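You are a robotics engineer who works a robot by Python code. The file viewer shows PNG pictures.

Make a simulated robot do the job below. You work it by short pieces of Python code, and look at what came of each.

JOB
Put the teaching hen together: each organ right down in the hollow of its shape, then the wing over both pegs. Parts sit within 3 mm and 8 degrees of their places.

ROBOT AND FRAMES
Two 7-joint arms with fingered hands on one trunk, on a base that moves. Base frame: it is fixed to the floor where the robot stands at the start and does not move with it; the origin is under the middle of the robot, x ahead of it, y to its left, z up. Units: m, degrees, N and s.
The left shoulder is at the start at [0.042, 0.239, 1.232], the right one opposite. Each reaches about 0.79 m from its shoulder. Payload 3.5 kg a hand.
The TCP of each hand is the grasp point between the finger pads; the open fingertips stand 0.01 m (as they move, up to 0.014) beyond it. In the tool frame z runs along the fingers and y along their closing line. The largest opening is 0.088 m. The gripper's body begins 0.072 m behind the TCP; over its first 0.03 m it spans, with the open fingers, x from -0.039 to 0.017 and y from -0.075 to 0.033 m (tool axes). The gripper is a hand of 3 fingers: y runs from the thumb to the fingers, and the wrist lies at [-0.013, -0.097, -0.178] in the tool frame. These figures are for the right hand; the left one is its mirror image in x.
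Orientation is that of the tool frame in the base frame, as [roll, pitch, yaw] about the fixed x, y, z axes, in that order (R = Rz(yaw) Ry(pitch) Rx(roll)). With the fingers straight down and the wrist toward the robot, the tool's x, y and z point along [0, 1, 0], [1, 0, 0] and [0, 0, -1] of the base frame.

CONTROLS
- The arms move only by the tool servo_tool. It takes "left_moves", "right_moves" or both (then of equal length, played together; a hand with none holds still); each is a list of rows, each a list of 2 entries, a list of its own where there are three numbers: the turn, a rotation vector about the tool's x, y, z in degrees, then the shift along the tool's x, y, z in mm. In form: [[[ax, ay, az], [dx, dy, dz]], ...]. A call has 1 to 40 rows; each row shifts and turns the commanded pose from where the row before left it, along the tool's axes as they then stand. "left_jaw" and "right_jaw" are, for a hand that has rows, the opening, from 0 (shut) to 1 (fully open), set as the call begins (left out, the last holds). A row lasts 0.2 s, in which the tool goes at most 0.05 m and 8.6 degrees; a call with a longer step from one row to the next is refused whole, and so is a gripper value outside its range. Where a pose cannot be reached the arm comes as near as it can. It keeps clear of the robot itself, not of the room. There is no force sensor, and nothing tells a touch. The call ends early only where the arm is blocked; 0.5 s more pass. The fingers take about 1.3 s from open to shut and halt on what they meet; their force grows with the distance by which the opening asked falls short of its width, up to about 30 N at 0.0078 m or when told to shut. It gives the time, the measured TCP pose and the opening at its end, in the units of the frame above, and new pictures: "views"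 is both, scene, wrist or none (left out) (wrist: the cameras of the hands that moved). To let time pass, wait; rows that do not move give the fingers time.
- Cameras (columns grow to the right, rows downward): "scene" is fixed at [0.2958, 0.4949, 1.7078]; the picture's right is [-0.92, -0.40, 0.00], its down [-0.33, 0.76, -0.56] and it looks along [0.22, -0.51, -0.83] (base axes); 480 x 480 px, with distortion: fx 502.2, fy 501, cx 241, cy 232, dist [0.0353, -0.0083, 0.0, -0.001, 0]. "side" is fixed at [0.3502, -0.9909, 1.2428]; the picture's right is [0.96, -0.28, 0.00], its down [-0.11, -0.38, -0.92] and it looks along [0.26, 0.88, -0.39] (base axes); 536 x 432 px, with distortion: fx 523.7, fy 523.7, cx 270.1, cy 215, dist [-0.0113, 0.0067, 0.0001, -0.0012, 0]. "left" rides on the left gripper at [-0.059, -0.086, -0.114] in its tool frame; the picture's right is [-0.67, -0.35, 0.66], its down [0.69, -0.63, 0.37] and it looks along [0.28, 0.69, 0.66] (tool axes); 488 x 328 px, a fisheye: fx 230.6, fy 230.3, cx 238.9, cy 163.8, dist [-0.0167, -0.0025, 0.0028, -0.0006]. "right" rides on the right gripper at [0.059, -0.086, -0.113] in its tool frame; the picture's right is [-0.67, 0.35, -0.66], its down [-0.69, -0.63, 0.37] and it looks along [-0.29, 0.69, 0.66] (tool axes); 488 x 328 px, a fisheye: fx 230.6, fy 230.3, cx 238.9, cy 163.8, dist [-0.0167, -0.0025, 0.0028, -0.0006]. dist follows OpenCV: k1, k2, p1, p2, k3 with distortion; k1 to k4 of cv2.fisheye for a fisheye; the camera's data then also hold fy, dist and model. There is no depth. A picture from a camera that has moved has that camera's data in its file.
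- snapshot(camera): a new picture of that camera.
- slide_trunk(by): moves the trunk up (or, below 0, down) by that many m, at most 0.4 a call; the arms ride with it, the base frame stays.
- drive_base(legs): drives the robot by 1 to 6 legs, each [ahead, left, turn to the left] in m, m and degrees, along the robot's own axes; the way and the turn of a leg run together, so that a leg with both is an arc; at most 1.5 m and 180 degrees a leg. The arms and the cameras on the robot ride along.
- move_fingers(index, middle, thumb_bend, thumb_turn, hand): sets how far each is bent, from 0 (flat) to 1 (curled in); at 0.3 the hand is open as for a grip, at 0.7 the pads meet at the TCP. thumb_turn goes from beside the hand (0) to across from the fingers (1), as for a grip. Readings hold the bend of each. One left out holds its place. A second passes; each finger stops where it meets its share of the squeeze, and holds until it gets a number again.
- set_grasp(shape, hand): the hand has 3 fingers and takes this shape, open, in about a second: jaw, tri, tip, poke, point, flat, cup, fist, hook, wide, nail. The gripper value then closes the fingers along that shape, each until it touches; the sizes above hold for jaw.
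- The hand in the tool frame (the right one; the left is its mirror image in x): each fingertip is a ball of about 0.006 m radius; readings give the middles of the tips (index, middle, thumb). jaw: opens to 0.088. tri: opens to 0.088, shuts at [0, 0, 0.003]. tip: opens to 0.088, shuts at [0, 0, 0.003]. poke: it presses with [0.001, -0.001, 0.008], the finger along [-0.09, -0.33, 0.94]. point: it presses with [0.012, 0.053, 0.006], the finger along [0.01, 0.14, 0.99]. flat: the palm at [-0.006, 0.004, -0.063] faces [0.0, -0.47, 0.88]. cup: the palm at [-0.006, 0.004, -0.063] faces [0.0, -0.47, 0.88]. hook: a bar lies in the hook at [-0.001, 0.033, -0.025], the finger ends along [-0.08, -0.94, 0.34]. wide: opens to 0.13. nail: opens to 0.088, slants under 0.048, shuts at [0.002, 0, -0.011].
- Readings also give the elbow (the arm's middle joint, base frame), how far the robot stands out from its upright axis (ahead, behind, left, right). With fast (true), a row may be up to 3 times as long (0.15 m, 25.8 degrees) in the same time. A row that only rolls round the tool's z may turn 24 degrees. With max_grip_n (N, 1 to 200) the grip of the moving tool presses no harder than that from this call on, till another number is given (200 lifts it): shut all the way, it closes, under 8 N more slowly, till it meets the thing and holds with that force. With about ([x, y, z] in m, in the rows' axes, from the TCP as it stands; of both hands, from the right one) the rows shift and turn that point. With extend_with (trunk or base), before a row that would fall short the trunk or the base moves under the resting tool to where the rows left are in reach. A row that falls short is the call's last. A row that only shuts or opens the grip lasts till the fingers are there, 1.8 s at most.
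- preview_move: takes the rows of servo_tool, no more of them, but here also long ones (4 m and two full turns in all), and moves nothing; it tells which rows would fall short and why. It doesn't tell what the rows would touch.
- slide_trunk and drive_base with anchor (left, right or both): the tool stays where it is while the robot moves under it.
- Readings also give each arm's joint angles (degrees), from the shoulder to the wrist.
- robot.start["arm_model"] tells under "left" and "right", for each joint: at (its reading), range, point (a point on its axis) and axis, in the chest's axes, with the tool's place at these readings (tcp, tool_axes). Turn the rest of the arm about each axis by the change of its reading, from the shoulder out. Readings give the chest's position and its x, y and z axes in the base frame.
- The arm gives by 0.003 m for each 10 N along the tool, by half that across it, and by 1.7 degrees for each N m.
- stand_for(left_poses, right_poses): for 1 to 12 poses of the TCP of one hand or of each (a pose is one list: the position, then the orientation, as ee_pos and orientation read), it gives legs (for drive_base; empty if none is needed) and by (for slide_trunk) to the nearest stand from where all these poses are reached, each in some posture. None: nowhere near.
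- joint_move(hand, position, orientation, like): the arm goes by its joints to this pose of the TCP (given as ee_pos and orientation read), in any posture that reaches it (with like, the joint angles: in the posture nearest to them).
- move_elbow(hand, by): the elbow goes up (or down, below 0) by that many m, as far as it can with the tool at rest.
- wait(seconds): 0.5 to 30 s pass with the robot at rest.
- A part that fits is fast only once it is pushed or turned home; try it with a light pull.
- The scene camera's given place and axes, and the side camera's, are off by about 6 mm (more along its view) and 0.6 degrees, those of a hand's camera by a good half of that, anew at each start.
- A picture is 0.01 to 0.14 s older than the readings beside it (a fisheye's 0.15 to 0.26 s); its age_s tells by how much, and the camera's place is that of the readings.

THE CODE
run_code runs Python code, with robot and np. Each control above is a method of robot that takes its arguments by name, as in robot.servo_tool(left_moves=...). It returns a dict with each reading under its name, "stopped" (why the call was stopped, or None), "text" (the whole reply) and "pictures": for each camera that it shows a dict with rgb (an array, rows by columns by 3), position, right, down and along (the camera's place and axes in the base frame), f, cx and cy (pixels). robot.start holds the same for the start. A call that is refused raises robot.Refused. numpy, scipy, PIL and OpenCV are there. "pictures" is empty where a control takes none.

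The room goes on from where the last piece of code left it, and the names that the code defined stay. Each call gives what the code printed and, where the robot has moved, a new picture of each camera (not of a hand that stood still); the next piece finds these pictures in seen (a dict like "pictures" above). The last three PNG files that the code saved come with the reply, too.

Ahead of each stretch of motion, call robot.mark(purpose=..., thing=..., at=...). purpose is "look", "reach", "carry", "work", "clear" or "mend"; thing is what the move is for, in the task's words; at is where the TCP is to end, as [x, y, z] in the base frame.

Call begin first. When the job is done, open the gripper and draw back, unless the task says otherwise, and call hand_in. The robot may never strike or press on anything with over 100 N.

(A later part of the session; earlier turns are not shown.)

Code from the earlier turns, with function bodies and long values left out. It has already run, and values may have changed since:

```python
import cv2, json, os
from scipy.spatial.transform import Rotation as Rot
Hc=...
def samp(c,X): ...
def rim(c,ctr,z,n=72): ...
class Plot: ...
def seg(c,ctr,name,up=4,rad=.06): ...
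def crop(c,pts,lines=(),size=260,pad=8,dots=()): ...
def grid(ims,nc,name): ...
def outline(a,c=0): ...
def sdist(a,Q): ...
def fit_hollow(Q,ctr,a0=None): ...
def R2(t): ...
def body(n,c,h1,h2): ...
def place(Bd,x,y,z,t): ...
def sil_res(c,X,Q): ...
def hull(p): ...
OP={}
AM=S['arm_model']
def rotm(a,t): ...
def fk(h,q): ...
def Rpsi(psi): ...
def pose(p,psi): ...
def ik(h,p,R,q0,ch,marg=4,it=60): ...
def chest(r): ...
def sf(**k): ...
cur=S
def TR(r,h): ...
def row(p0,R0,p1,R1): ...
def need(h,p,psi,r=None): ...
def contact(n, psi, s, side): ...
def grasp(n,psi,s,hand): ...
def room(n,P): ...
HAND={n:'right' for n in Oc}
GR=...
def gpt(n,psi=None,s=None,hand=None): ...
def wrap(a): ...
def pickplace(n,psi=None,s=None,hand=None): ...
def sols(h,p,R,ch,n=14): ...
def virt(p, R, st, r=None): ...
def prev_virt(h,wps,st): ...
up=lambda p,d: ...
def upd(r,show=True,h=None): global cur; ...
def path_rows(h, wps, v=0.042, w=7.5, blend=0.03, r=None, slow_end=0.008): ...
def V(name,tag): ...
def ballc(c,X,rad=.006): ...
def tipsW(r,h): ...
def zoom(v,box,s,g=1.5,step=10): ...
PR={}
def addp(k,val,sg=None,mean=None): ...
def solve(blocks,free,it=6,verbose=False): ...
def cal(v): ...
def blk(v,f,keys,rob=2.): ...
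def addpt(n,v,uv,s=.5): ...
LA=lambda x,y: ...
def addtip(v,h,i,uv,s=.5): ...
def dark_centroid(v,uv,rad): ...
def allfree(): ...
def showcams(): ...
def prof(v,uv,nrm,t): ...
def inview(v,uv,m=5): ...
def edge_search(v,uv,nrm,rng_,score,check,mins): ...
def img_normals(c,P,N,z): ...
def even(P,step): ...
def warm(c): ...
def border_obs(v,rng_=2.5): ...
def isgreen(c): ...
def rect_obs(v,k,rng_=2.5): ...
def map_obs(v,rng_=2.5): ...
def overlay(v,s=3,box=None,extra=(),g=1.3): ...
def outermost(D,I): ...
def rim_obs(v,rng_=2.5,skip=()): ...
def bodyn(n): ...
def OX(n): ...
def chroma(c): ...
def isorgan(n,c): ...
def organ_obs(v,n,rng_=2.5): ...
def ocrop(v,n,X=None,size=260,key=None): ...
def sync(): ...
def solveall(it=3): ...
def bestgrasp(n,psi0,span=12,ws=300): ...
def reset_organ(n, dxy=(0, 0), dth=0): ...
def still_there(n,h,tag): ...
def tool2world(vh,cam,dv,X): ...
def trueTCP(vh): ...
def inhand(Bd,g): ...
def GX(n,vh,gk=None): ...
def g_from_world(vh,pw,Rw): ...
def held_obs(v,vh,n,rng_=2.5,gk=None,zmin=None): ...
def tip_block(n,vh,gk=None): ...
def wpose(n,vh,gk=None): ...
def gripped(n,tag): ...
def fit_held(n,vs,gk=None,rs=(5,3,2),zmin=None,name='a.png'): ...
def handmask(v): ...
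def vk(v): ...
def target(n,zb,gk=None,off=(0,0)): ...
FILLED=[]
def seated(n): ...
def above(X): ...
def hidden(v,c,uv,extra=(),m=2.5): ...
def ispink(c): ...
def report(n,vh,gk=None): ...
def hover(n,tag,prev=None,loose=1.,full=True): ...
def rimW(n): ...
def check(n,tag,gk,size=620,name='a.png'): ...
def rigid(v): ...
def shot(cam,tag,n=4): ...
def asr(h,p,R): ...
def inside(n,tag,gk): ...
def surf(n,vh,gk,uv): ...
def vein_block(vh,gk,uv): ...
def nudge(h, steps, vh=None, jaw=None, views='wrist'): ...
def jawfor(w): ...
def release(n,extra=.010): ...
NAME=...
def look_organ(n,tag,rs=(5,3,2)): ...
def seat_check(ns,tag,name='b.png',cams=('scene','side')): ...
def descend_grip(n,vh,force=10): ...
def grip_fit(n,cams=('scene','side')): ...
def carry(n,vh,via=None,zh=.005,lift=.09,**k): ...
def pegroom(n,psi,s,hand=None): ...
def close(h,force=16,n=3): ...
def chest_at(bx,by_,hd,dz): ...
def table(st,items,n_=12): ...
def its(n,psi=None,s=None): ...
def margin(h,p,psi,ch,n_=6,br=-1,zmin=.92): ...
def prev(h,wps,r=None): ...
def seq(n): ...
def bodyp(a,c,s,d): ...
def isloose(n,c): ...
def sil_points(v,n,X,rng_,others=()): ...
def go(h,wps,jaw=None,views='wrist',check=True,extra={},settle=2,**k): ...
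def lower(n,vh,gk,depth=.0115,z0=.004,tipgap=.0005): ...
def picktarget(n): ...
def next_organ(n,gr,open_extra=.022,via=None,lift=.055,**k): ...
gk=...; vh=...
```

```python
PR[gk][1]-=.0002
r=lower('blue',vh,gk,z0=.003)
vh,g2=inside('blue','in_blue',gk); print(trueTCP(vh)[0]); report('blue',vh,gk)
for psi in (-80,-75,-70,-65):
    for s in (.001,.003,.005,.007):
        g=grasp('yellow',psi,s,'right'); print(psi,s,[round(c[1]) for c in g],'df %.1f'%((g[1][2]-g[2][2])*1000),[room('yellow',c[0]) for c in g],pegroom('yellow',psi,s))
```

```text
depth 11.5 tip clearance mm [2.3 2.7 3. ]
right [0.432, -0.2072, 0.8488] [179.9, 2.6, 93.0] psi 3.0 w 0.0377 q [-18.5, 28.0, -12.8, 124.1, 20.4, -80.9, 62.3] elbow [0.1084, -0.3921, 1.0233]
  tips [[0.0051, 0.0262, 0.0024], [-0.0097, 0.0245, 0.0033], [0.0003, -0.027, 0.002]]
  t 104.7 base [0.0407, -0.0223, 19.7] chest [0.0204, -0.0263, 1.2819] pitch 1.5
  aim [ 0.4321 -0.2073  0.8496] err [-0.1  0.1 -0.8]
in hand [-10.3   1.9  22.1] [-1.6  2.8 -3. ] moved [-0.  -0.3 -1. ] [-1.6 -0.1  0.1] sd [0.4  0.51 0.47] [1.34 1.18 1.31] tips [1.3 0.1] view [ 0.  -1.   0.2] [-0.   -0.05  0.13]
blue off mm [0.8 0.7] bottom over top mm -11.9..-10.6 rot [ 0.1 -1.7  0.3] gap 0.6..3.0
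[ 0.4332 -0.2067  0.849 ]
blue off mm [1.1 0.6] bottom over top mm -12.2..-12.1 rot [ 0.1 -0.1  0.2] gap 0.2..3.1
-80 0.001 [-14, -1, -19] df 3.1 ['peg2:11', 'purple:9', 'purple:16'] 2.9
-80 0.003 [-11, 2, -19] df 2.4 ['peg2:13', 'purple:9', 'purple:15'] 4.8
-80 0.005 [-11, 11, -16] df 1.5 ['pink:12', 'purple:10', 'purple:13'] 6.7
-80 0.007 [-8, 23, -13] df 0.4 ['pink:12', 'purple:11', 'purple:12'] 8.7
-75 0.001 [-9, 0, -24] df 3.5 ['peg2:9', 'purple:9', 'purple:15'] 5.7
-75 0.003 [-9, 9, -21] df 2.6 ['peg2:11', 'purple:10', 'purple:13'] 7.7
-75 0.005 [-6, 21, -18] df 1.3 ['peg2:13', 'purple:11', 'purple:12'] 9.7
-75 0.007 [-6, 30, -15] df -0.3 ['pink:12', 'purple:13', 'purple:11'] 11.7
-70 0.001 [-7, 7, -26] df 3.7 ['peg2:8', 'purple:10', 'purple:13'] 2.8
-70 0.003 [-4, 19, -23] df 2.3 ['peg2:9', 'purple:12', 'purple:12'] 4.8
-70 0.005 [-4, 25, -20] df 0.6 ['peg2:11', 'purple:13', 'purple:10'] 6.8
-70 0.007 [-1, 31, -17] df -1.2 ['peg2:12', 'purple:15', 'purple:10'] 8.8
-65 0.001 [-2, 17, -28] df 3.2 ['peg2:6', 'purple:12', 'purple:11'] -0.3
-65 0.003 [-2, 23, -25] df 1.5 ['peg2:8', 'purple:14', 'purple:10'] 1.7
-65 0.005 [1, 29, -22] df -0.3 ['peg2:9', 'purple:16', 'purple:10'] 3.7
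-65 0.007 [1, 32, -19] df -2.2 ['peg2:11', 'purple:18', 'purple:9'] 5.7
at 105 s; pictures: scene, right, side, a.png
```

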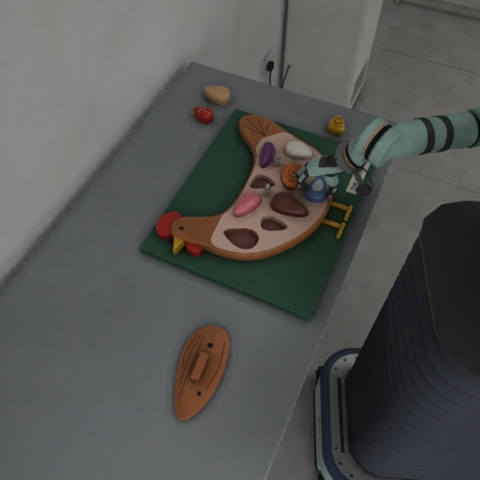

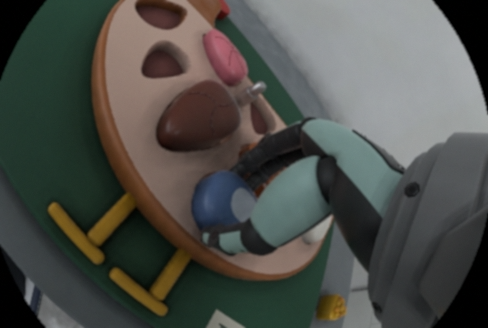

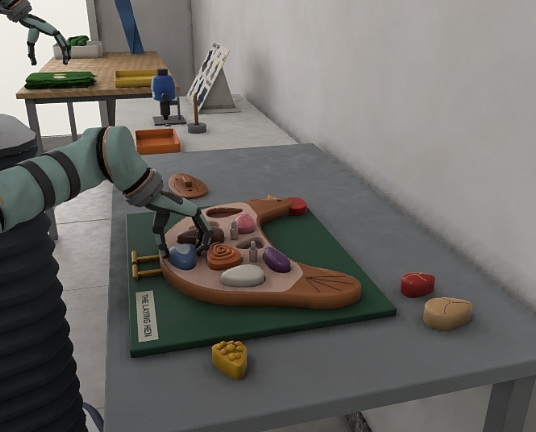

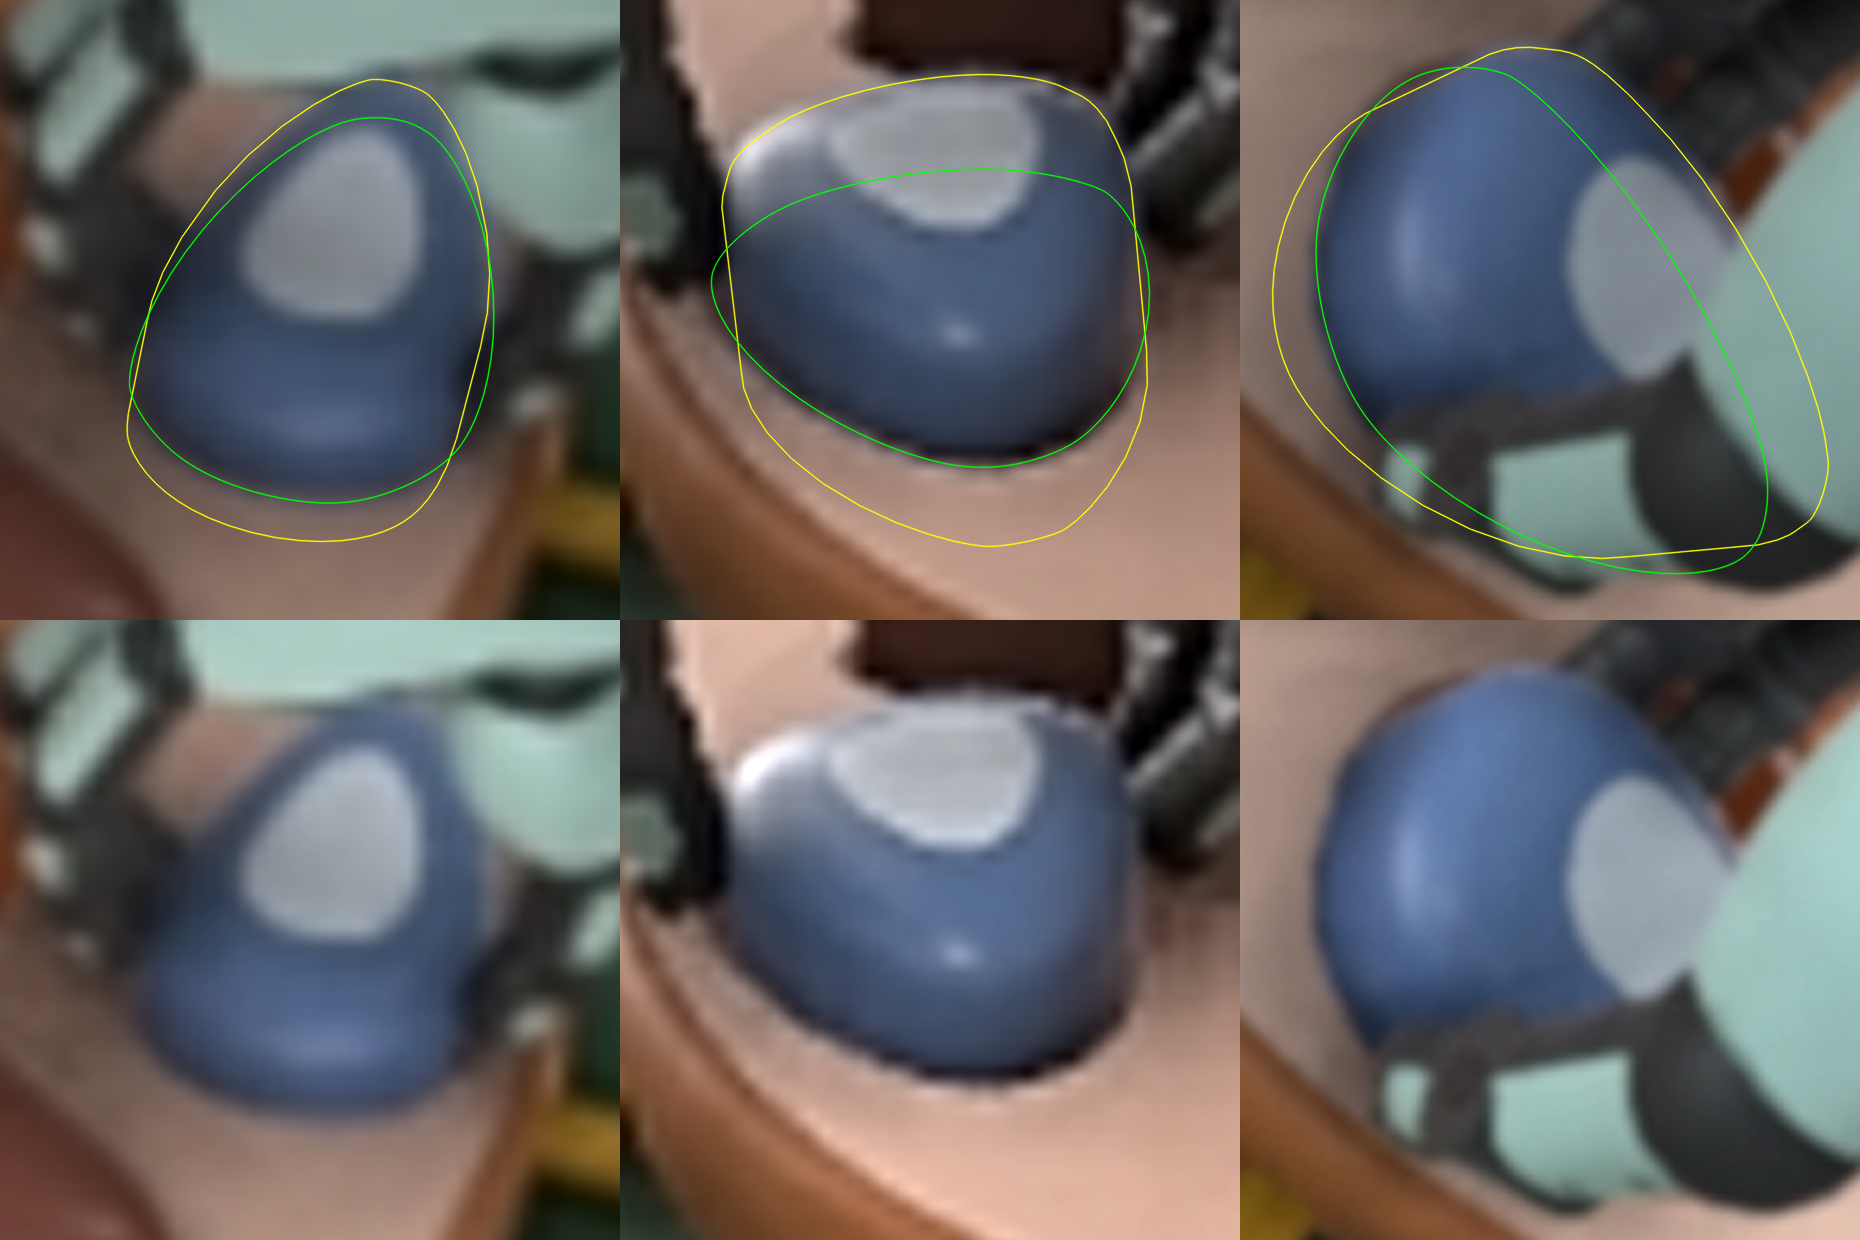

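```python
def descend_grip(n,vh,force=16,open_extra=None):
    h=HAND[n]; a,pa=picktarget(n); robot.mark(purpose='reach',thing=NAME[n],at=[float(v) for v in a]); print('true TCP',trueTCP(vh)[0])
    r=go(h,[(a,pa)],v=.016,slow_end=.005,r=asr(h,*trueTCP(vh)),jaw=None if open_extra is None else jawfor(gpt(n)[1]+open_extra))
    if r is None: return None
    v=shot(h,'at_'+n); vk(v); q,_=sil_points(v,n,OX(n),4); res=sil_res(cal(v),OX(n),q) if len(q) else np.array([9.])
    print('in place?',len(q),'points, median miss %.2f px'%np.median(np.abs(res)))
    if len(q)<10 or np.median(np.abs(res))>2.4: grid([ocrop(v,n,size=450)],1,'a.png'); return None
    close(h,force); return grip_fit(n)
release('blue',.004)
GR['yellow']=(-73,.0055)
vh=next_organ('yellow',GR['yellow'],open_extra=gpt('blue')[1]+.004-gpt('yellow')[1])
```

```text
right [0.4318, -0.2072, 0.8492] [179.9, 2.6, 93.0] psi 3.0 w 0.0485 q [-18.5, 28.0, -12.8, 124.1, 20.4, -81.0, 62.3] elbow [0.1071, -0.392, 1.0214]
  tips [[0.0051, 0.0297, 0.0025], [-0.0095, 0.0306, 0.0037], [-0.0005, -0.0324, 0.0029]]
  t 105.8 base [0.0407, -0.0223, 19.7] chest [0.0202, -0.0262, 1.2819] pitch 1.5
right [0.4604, -0.451, 0.8632] [-179.6, -0.2, 105.0] psi 15.0 w 0.0476 q [-35.8, 60.7, 8.5, 99.6, 74.2, -34.8, 5.3] elbow [0.1157, -0.5202, 1.1673]
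  tips [[0.0051, 0.0297, 0.0025], [-0.0095, 0.0306, 0.0037], [0.0002, -0.0307, 0.0022]]
  t 108.3 base [0.0407, -0.0223, 19.7] chest [0.0206, -0.028, 1.2828] pitch 1.5
  rows 12 err mm [ 1.9 -0.1 -0.3] deg [0.09 0.44 0.14]
yellow [ 0.458  -0.4568] 88.0 changed [-0.1 -0.1  0.1] view [ 0.9 -1.3 -0.6] [0.0205 0.0102 0.0104] 67
at 108 s; pictures: scene, right, side, a.png, b.png
```

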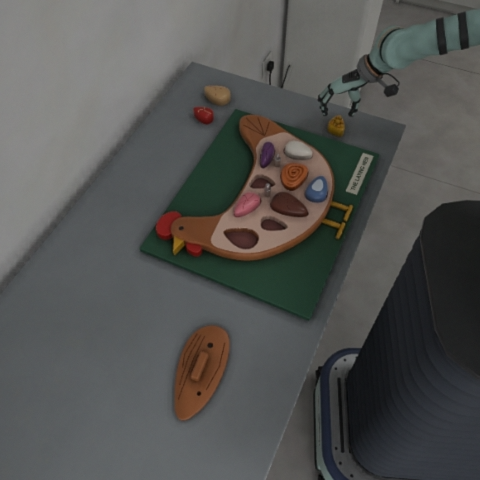

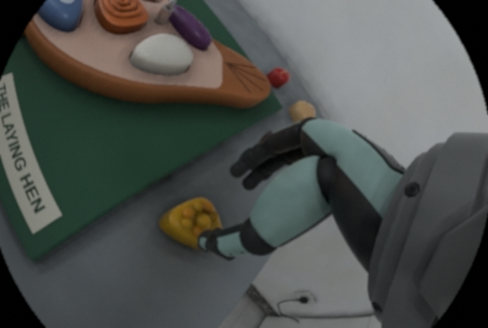

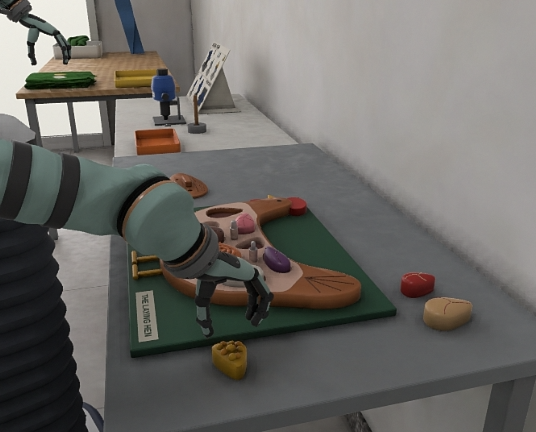

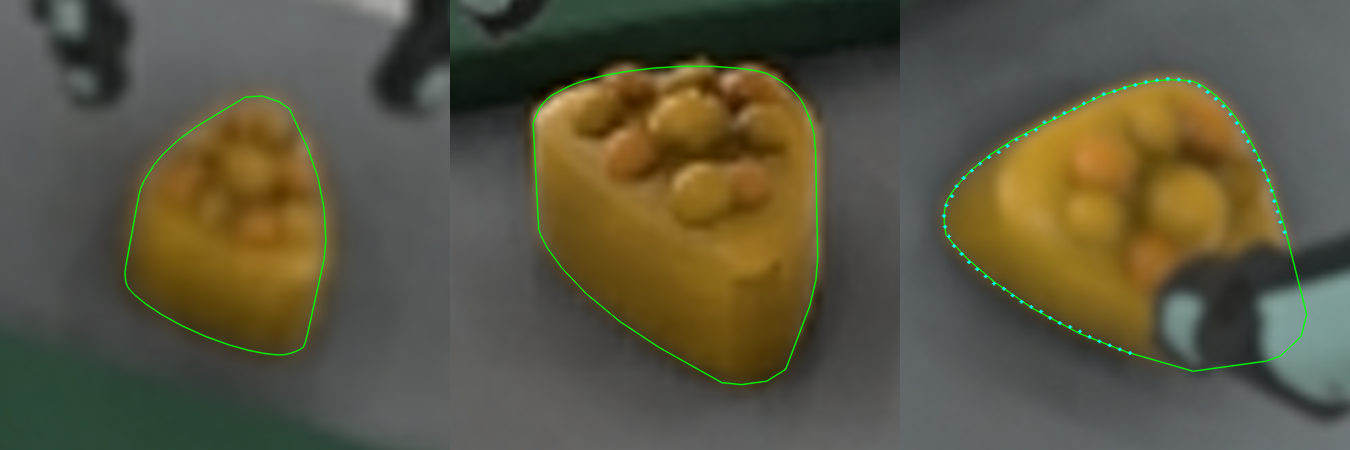

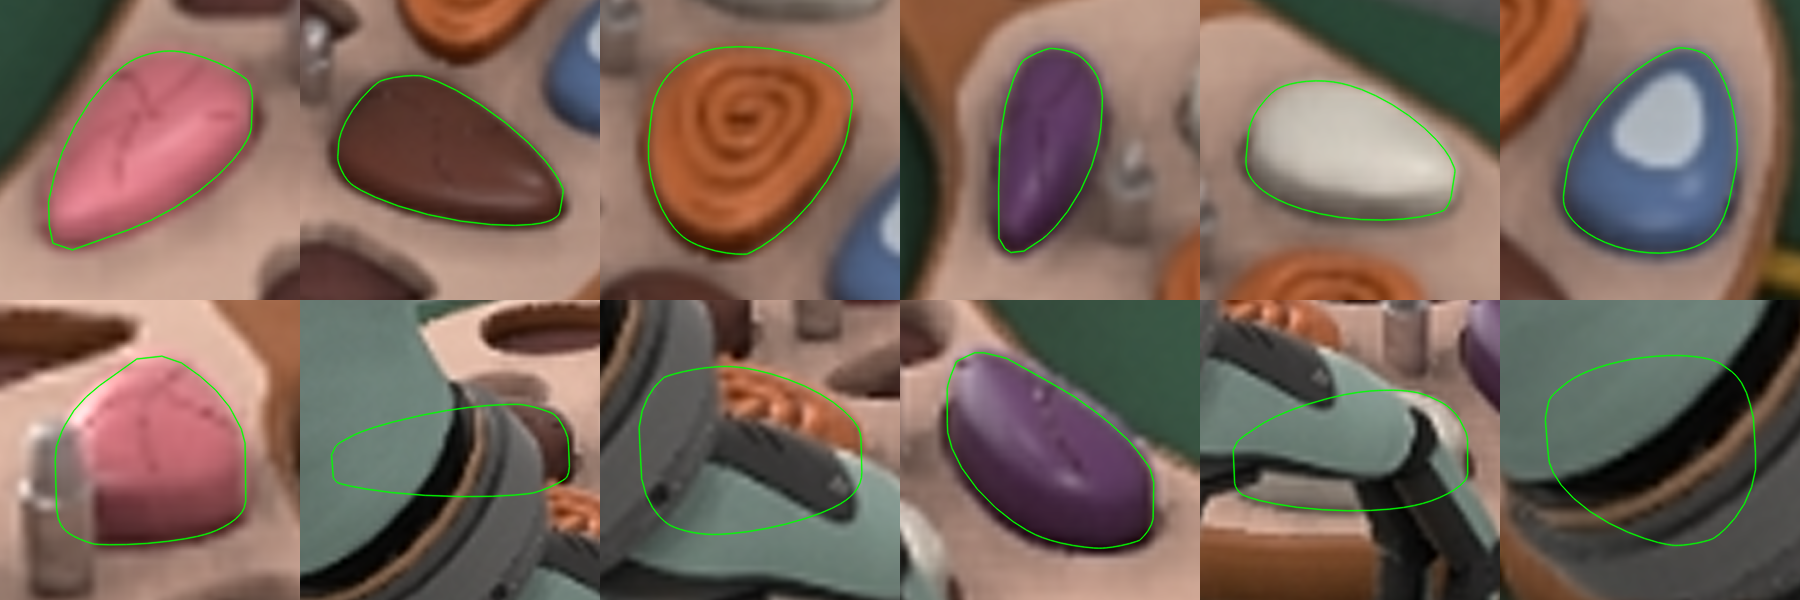

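```python
import inspect
vh=descend_grip('yellow',vh,16,open_extra=.02)
print(vh is not None)
```

```text
true TCP [ 0.461  -0.4504  0.8638]
right [0.4581, -0.451, 0.8224] [-179.9, 0.2, 105.0] psi 15.0 w 0.0567 q [-31.9, 56.8, 3.6, 93.6, 72.5, -30.5, -0.7] elbow [0.1169, -0.5133, 1.1421]
  tips [[0.0045, 0.0349, 0.0027], [-0.0088, 0.0354, 0.0037], [0.0005, -0.035, 0.0029]]
  t 109.8 base [0.0407, -0.0223, 19.7] chest [0.0206, -0.028, 1.2828] pitch 1.5
  rows 7 err mm [-0.3 -0.  -1.1] deg [-0.22  0.04  0.02]
in place? 54 points, median miss 0.59 px
right [0.4582, -0.451, 0.8223] [-179.9, 0.2, 105.0] psi 15.0 w 0.0315 q [-31.9, 56.8, 3.6, 93.6, 72.5, -30.5, -0.6] elbow [0.1169, -0.5133, 1.1421]
  tips [[0.0056, 0.0216, 0.0026], [-0.0092, 0.0227, 0.0032], [0.0008, -0.0231, 0.0024]]
  t 111.5 base [0.0407, -0.0223, 19.7] chest [0.0206, -0.0281, 1.2828] pitch 1.5
in hand [-4.9 -2.5 21.1] [ 0.3  0.4 70.8] moved [ 1.2 -1.5 -0.5] [ 0.3  0.2 -1.7] sd [0.17 0.18 0.23] [0.57 0.5  0.61] tips [-1.4  1.4] view [ 0.3 -0.1  0.6] [-0.02 -0.03  0.11]
True
at 112 s; pictures: scene, right, side, a.png
```

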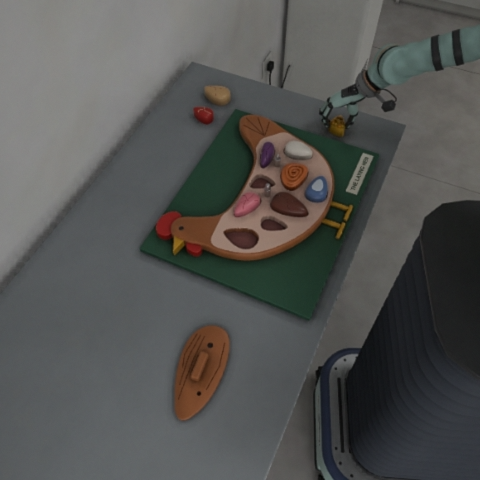

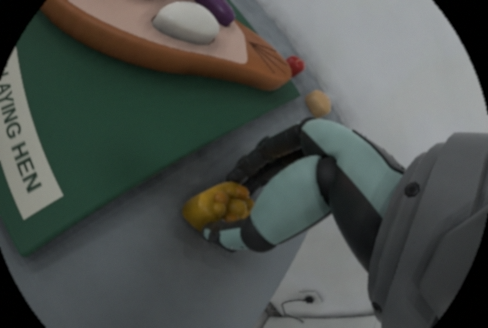

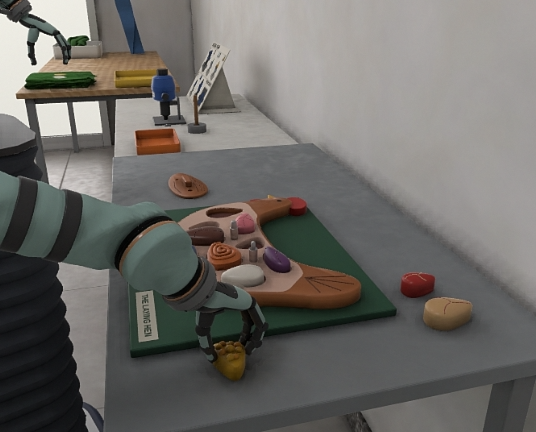

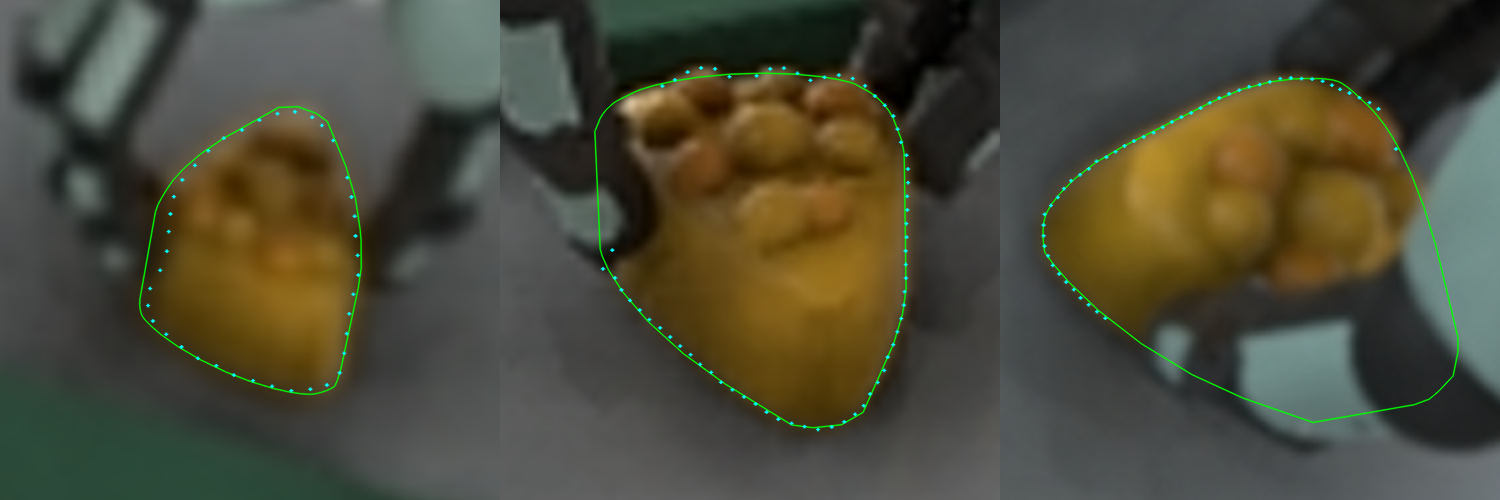

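```python
solveall(2);sync()
pt,Rt=target('yellow',PR['zt'][0]+.006); print(pt,Rot.from_matrix(Rt).as_euler('xyz',degrees=True))
r=carry('yellow',vh,zh=.007)
if r is not None:
    vh,gk=hover('yellow','hov_yellow'); check('yellow','hov_yellow',gk)
```

```text
[ 0.5616 -0.1938  0.8657] [179.6971   0.4318  19.3051]
right [0.5623, -0.1941, 0.8669] [179.6, 0.2, 19.0] psi -71.0 w 0.0304 q [18.1, 3.8, 2.6, 88.3, 12.3, -130.2, 131.0] elbow [0.2546, -0.216, 1.0039]
  tips [[0.0063, 0.0197, 0.0034], [-0.0092, 0.0214, 0.0032], [-0.0001, -0.0242, 0.0018]]
  t 116.0 base [0.0407, -0.0223, 19.7] chest [0.0214, -0.0263, 1.2836] pitch 1.6
  rows 19 err mm [ 0.7 -0.3  0.2] deg [-0.02 -0.25 -0.3 ]
in hand [-4.6 -3.4 21. ] [ 1.5  1.4 69.7] moved [ 0.3 -0.9 -0.1] [ 1.2  1.  -1. ] sd [0.22 0.33 0.24] [1.2  0.74 0.73] tips [-1.1  0.3] view [-0.7  0.1  0.7] [ 0.04  0.07 -0.13]
yellow off mm [ 1.1 -0.1] bottom over top mm 6.1..7.7 rot [ 1.6 -0.9 -1.4] gap 0.7..4.0
scene [-4.2 -2.8  2.4] [-0.55  0.31 -0.31]
side [ 1.1 -0.8 -2.7] [ 0.06 -0.35 -0.09]
right [ 0.8  2.  -2.2] [-0.32 -0.19 -0.01]
left [-4.4  1.4 -0.9] [ 0.24  0.11 -0.25]
at 116 s; pictures: scene, right, side, b.png, a.png
```

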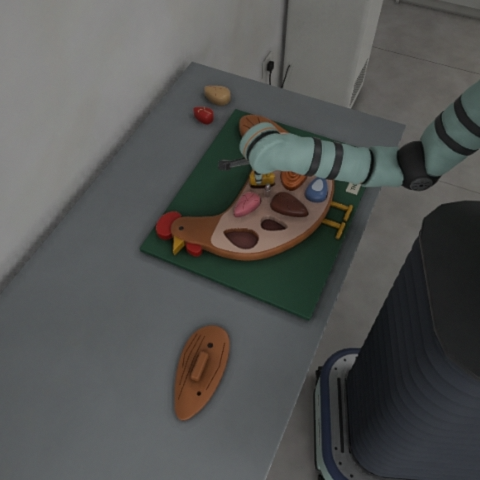

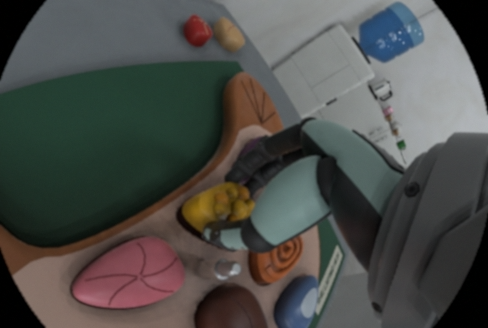

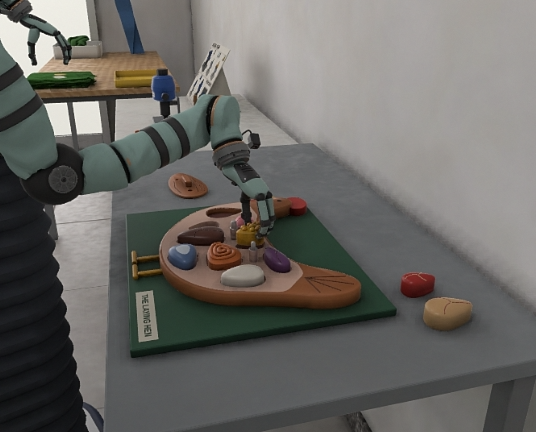

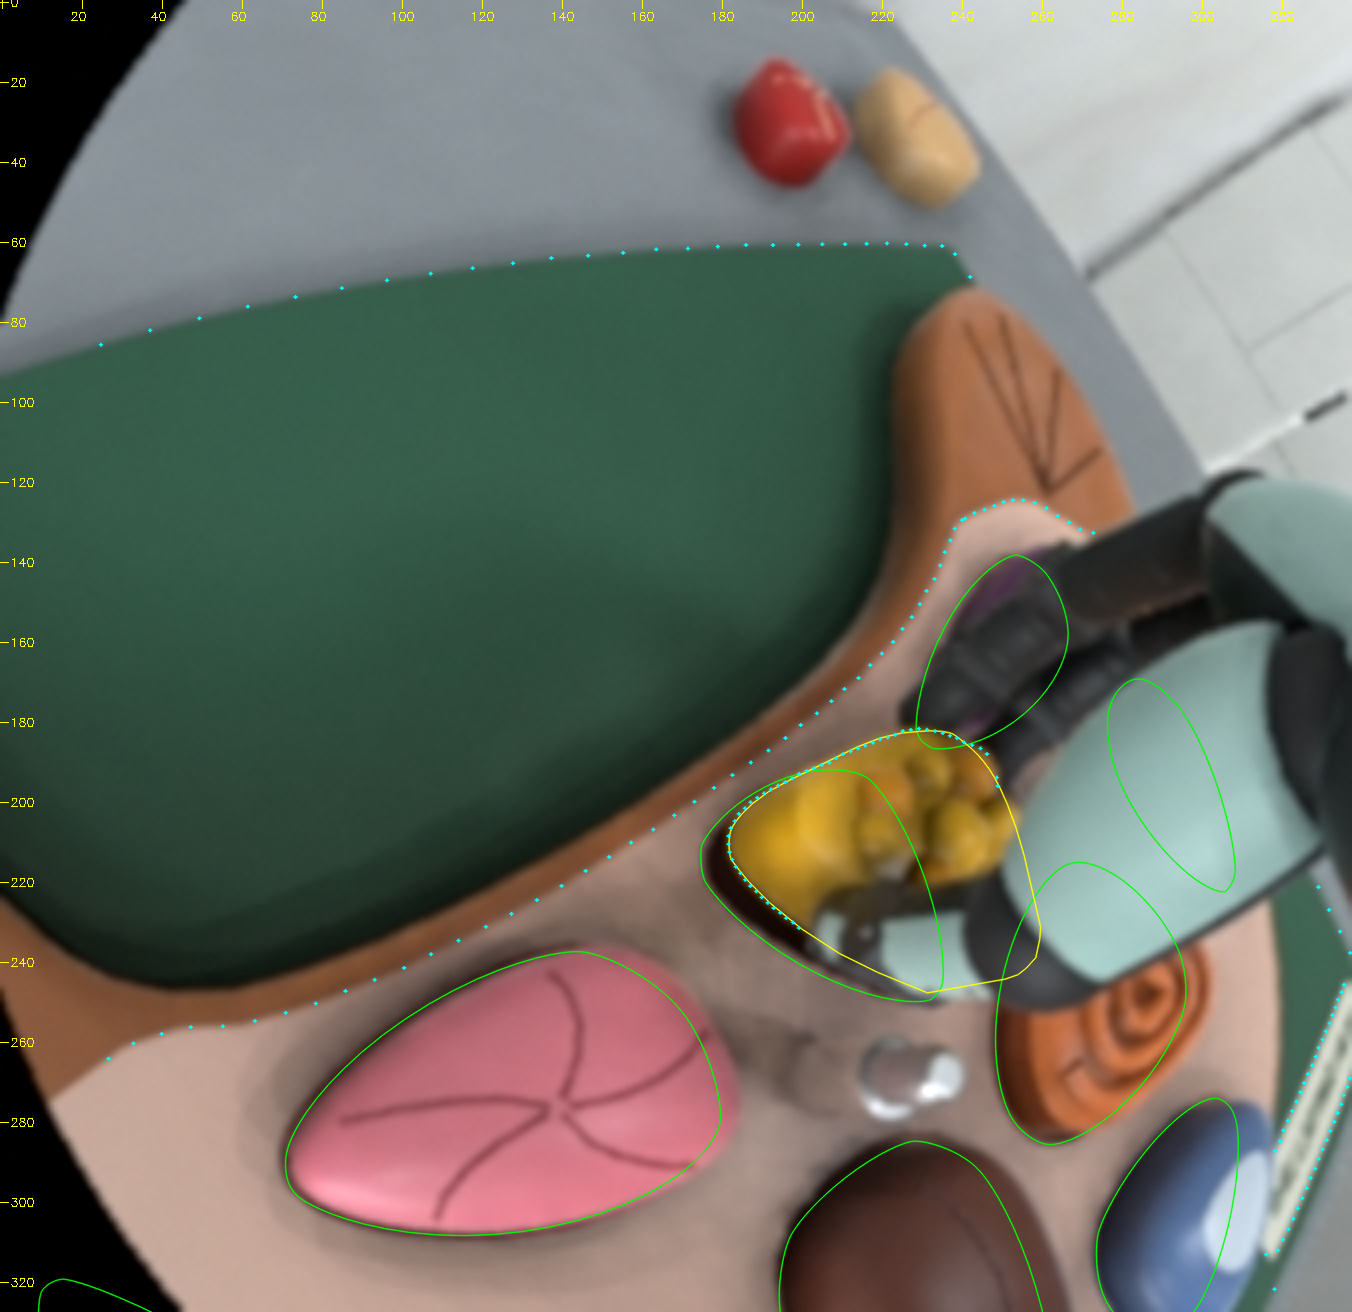

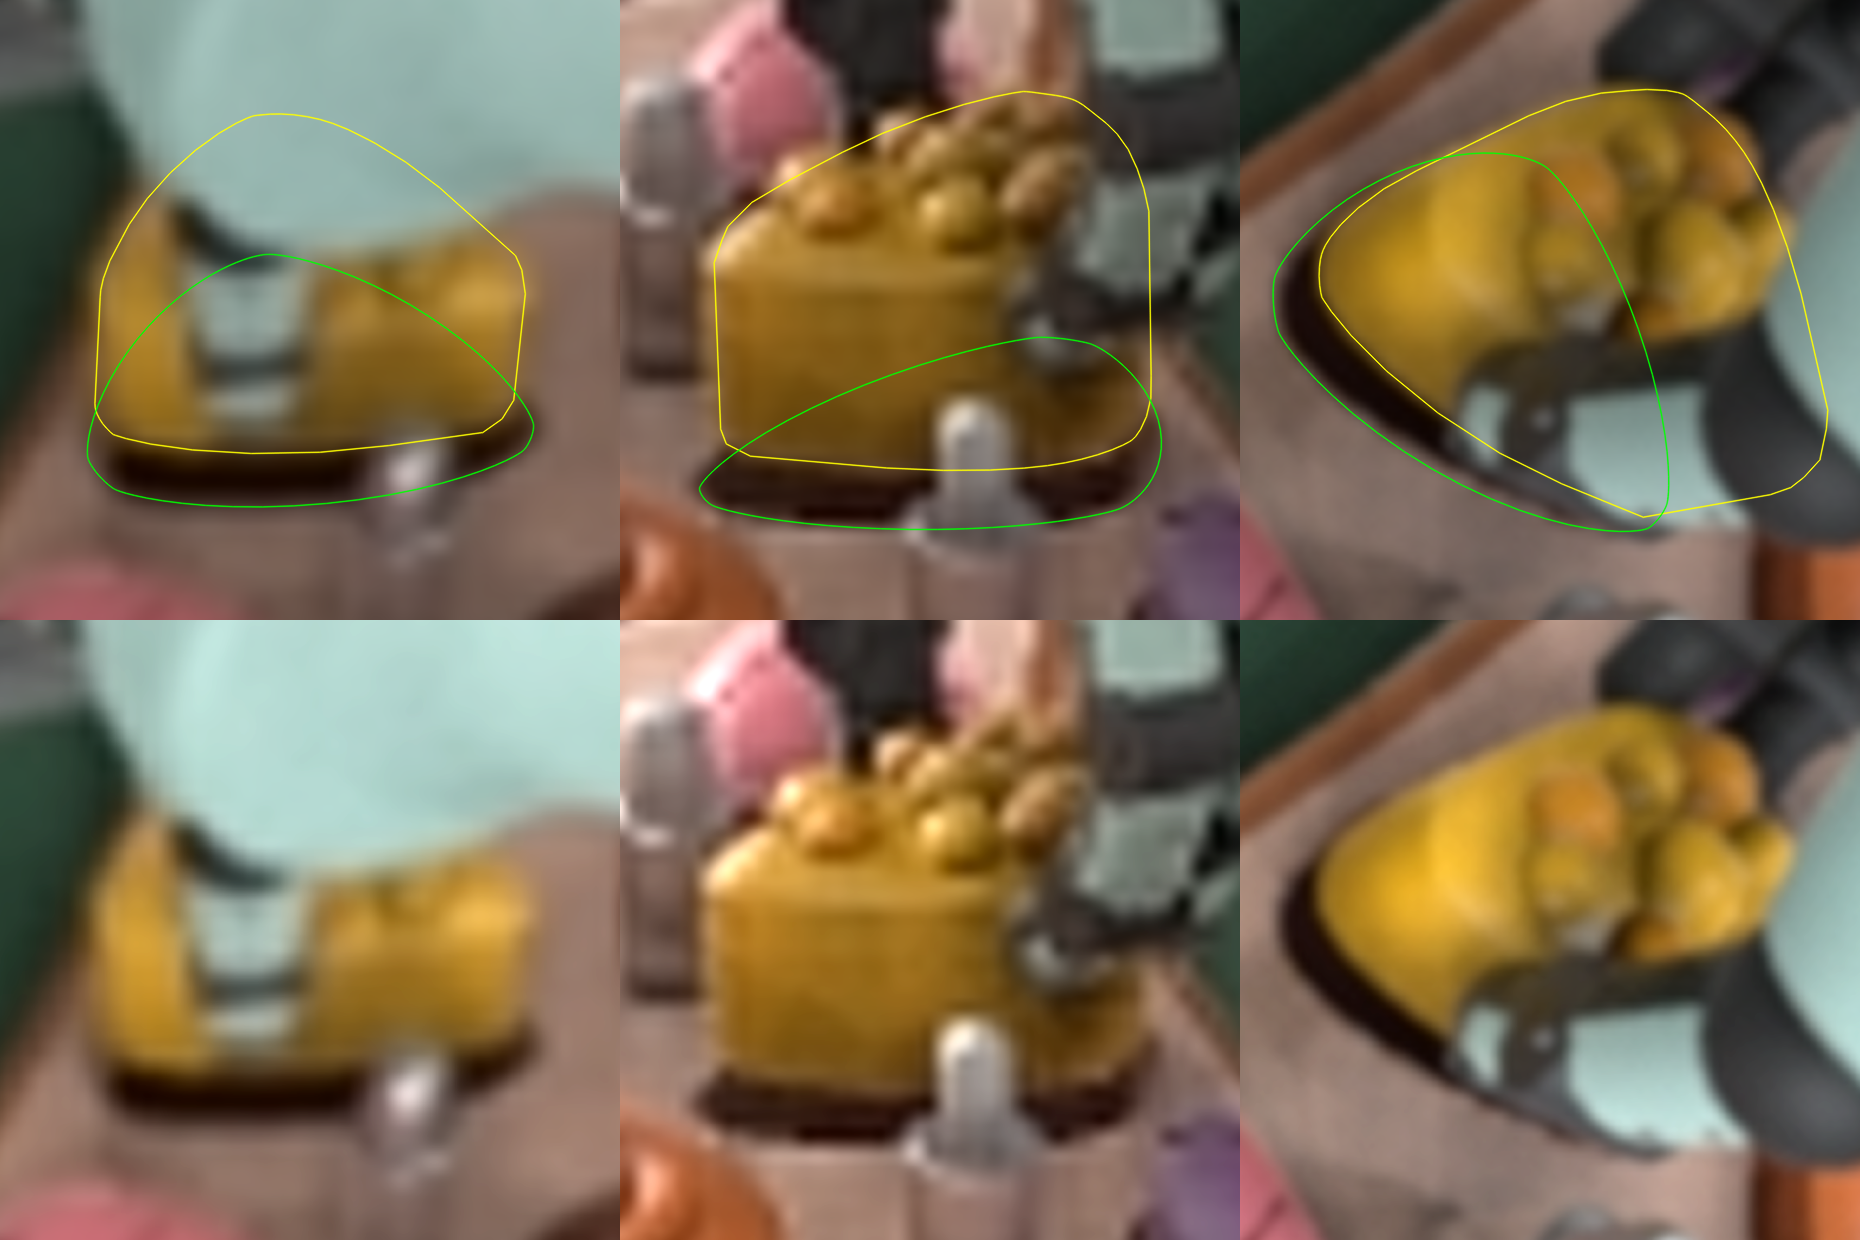

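```python
r=lower('yellow',vh,gk)
vh,g2=inside('yellow','in_yellow',gk)
```

```text
depth 11.4 tip clearance mm [0.5 1.1 1.1]
right [0.5611, -0.1937, 0.8497] [178.5, 1.6, 20.5] psi -69.5 w 0.0304 q [17.9, 5.6, -0.6, 84.7, 12.7, -128.0, 132.0] elbow [0.2593, -0.2216, 1.001]
  tips [[0.0054, 0.0189, 0.0034], [-0.0094, 0.0213, 0.0028], [-0.0001, -0.0242, 0.0018]]
  t 117.6 base [0.0407, -0.0223, 19.7] chest [0.0214, -0.0263, 1.2835] pitch 1.6
  aim [ 0.5619 -0.1942  0.8482] err [-0.8  0.5  1.5]
in hand [-4.9 -2.8 21.2] [ 2.   1.8 70.1] moved [-0.4  0.6  0.2] [0.4 0.3 0.4] sd [0.38 0.39 0.31] [1.38 1.04 1.19] tips [-2.  -0.9] view [-0.3  0.1  0. ] [ 0.02 -0.08 -0.13]
yellow off mm [-0.7 -0.3] bottom over top mm -10.8..-10.4 rot [ 0.4 -0.1  0.5] gap 0.1..3.1
at 118 s; pictures: scene, right, side, a.png
```

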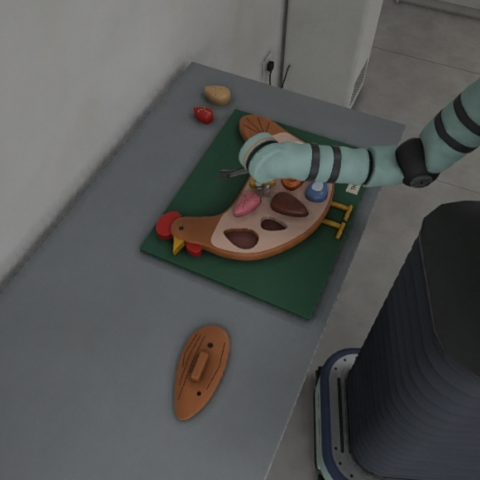

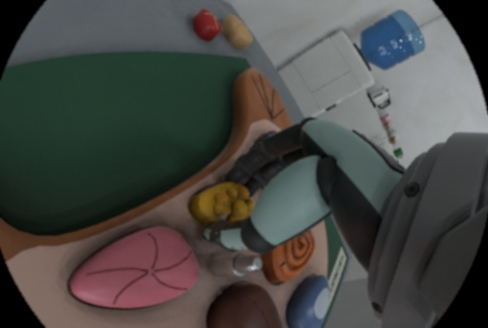

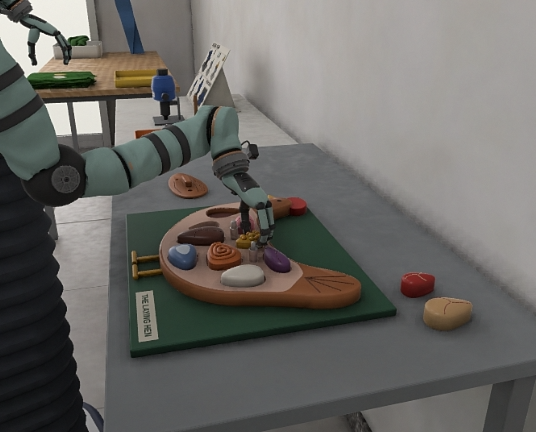

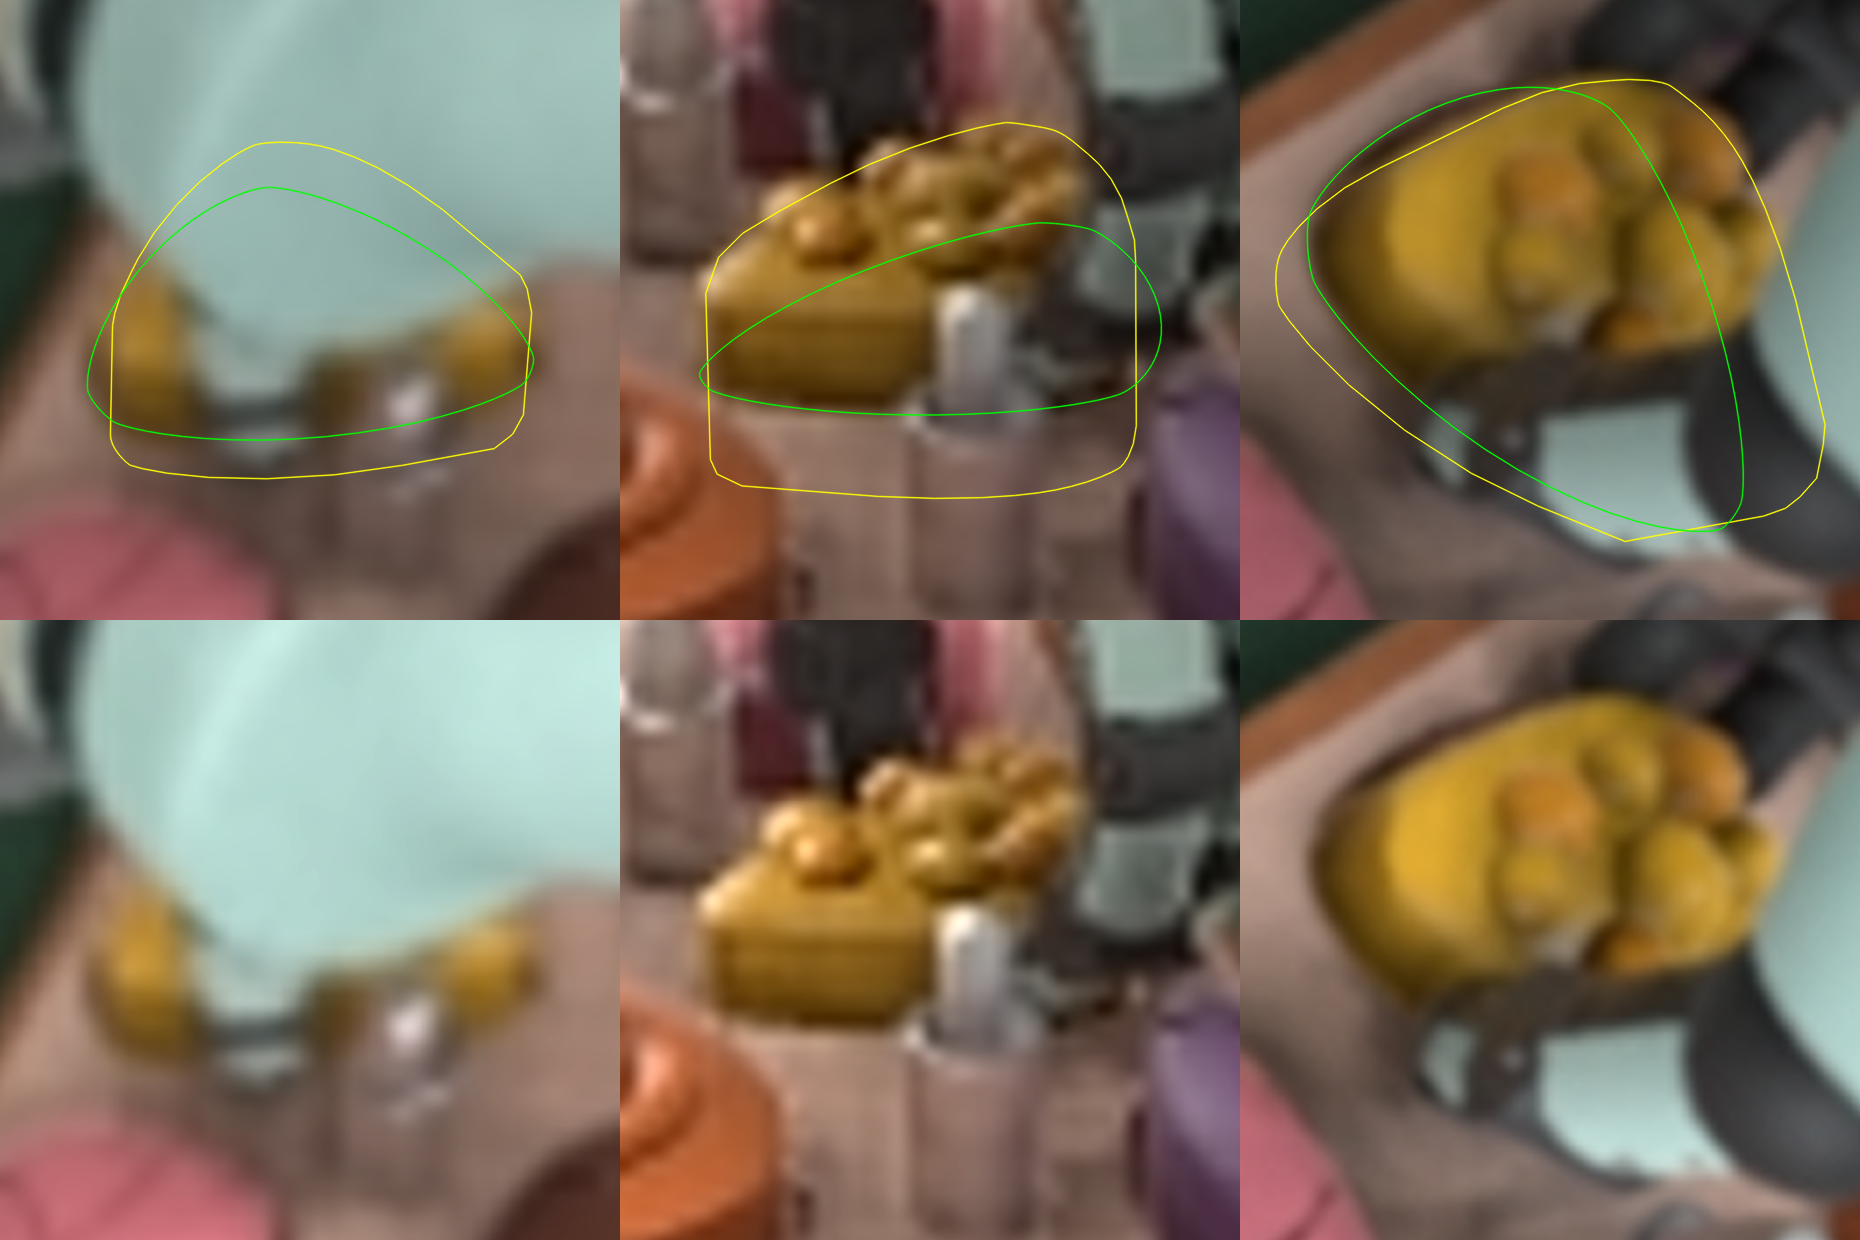

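```python
sync()
print(OP['red'],OP['tan'],Hc['red'],Hc['tan'],HAND)
print(AM['right']['range'],AM['left']['range'])
for n,ps in(('red',(89,100,-90,-80,-100,0,180)),('tan',(100,-80,10,-170))):
    for p in ps: bestgrasp(n,p,8)
```

```text
[ 0.7848 -0.3624  2.9206] [ 0.7838 -0.446  -0.1135] [ 0.4898 -0.0946] [ 0.538 -0.038] {'tan': 'right', 'red': 'right', 'blue': 'right', 'white': 'right', 'yellow': 'right', 'purple': 'right', 'orange': 'left', 'brown': 'left', 'pink': 'left'}
[[-66.0, 170.0], [-23.0, 147.0], [-147.0, 147.0], [2.0, 144.0], [-164.0, 164.0], [-164.0, 164.0], [-172.0, 172.0]] [[-66.0, 170.0], [-23.0, 147.0], [-147.0, 147.0], [2.0, 144.0], [-164.0, 164.0], [-164.0, 164.0], [-172.0, 172.0]]
red psi 89.0 s -7 ang [-1, 16, -17] df -1.4 ['brown:5', 'tan:18', 'tan:8'] w 34.7
red psi 92.0 s -7 ang [2, 13, -11] df -1.3 ['brown:5', 'tan:19', 'tan:8'] w 34.6
red psi -82.0 s 10 ang [-1, 10, -11] df 1.0 ['tan:14', 'brown:9', 'brown:5'] w 34.6
red psi -78.0 s 10 ang [0, 15, -15] df 1.2 ['tan:15', 'brown:10', 'brown:5'] w 34.4
red psi -94.0 s 11 ang [-4, 10, -2] df -0.9 ['tan:9', 'brown:7', 'brown:5'] w 35.5
red psi 8.0 s 1 ang [5, 7, -17] df 1.2 ['brown:26', 'tan:16', 'pink:20'] w 54.7
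red psi 188.0 s 1 ang [5, 43, -47] df 1.2 ['tan:23', 'brown:19', 'brown:33'] w 51.9
tan psi 100.0 s 11 ang [1, 14, -13] df 0.3 ['red:18', 'red:61', 'red:67'] w 47.6
tan psi -86.0 s -9 ang [1, 8, -7] df -0.3 ['red:66', 'red:22', 'red:10'] w 48.1
tan psi 12.0 s -3 ang [0, 33, -33] df -1.5 ['red:20', 'pink:49', 'pink:37'] w 70.0
tan psi -172.0 s 4 ang [2, 13, -11] df 0.2 ['pink:42', 'red:17', 'red:31'] w 72.0
at 118 s; pictures: none, as the robot has not moved
```

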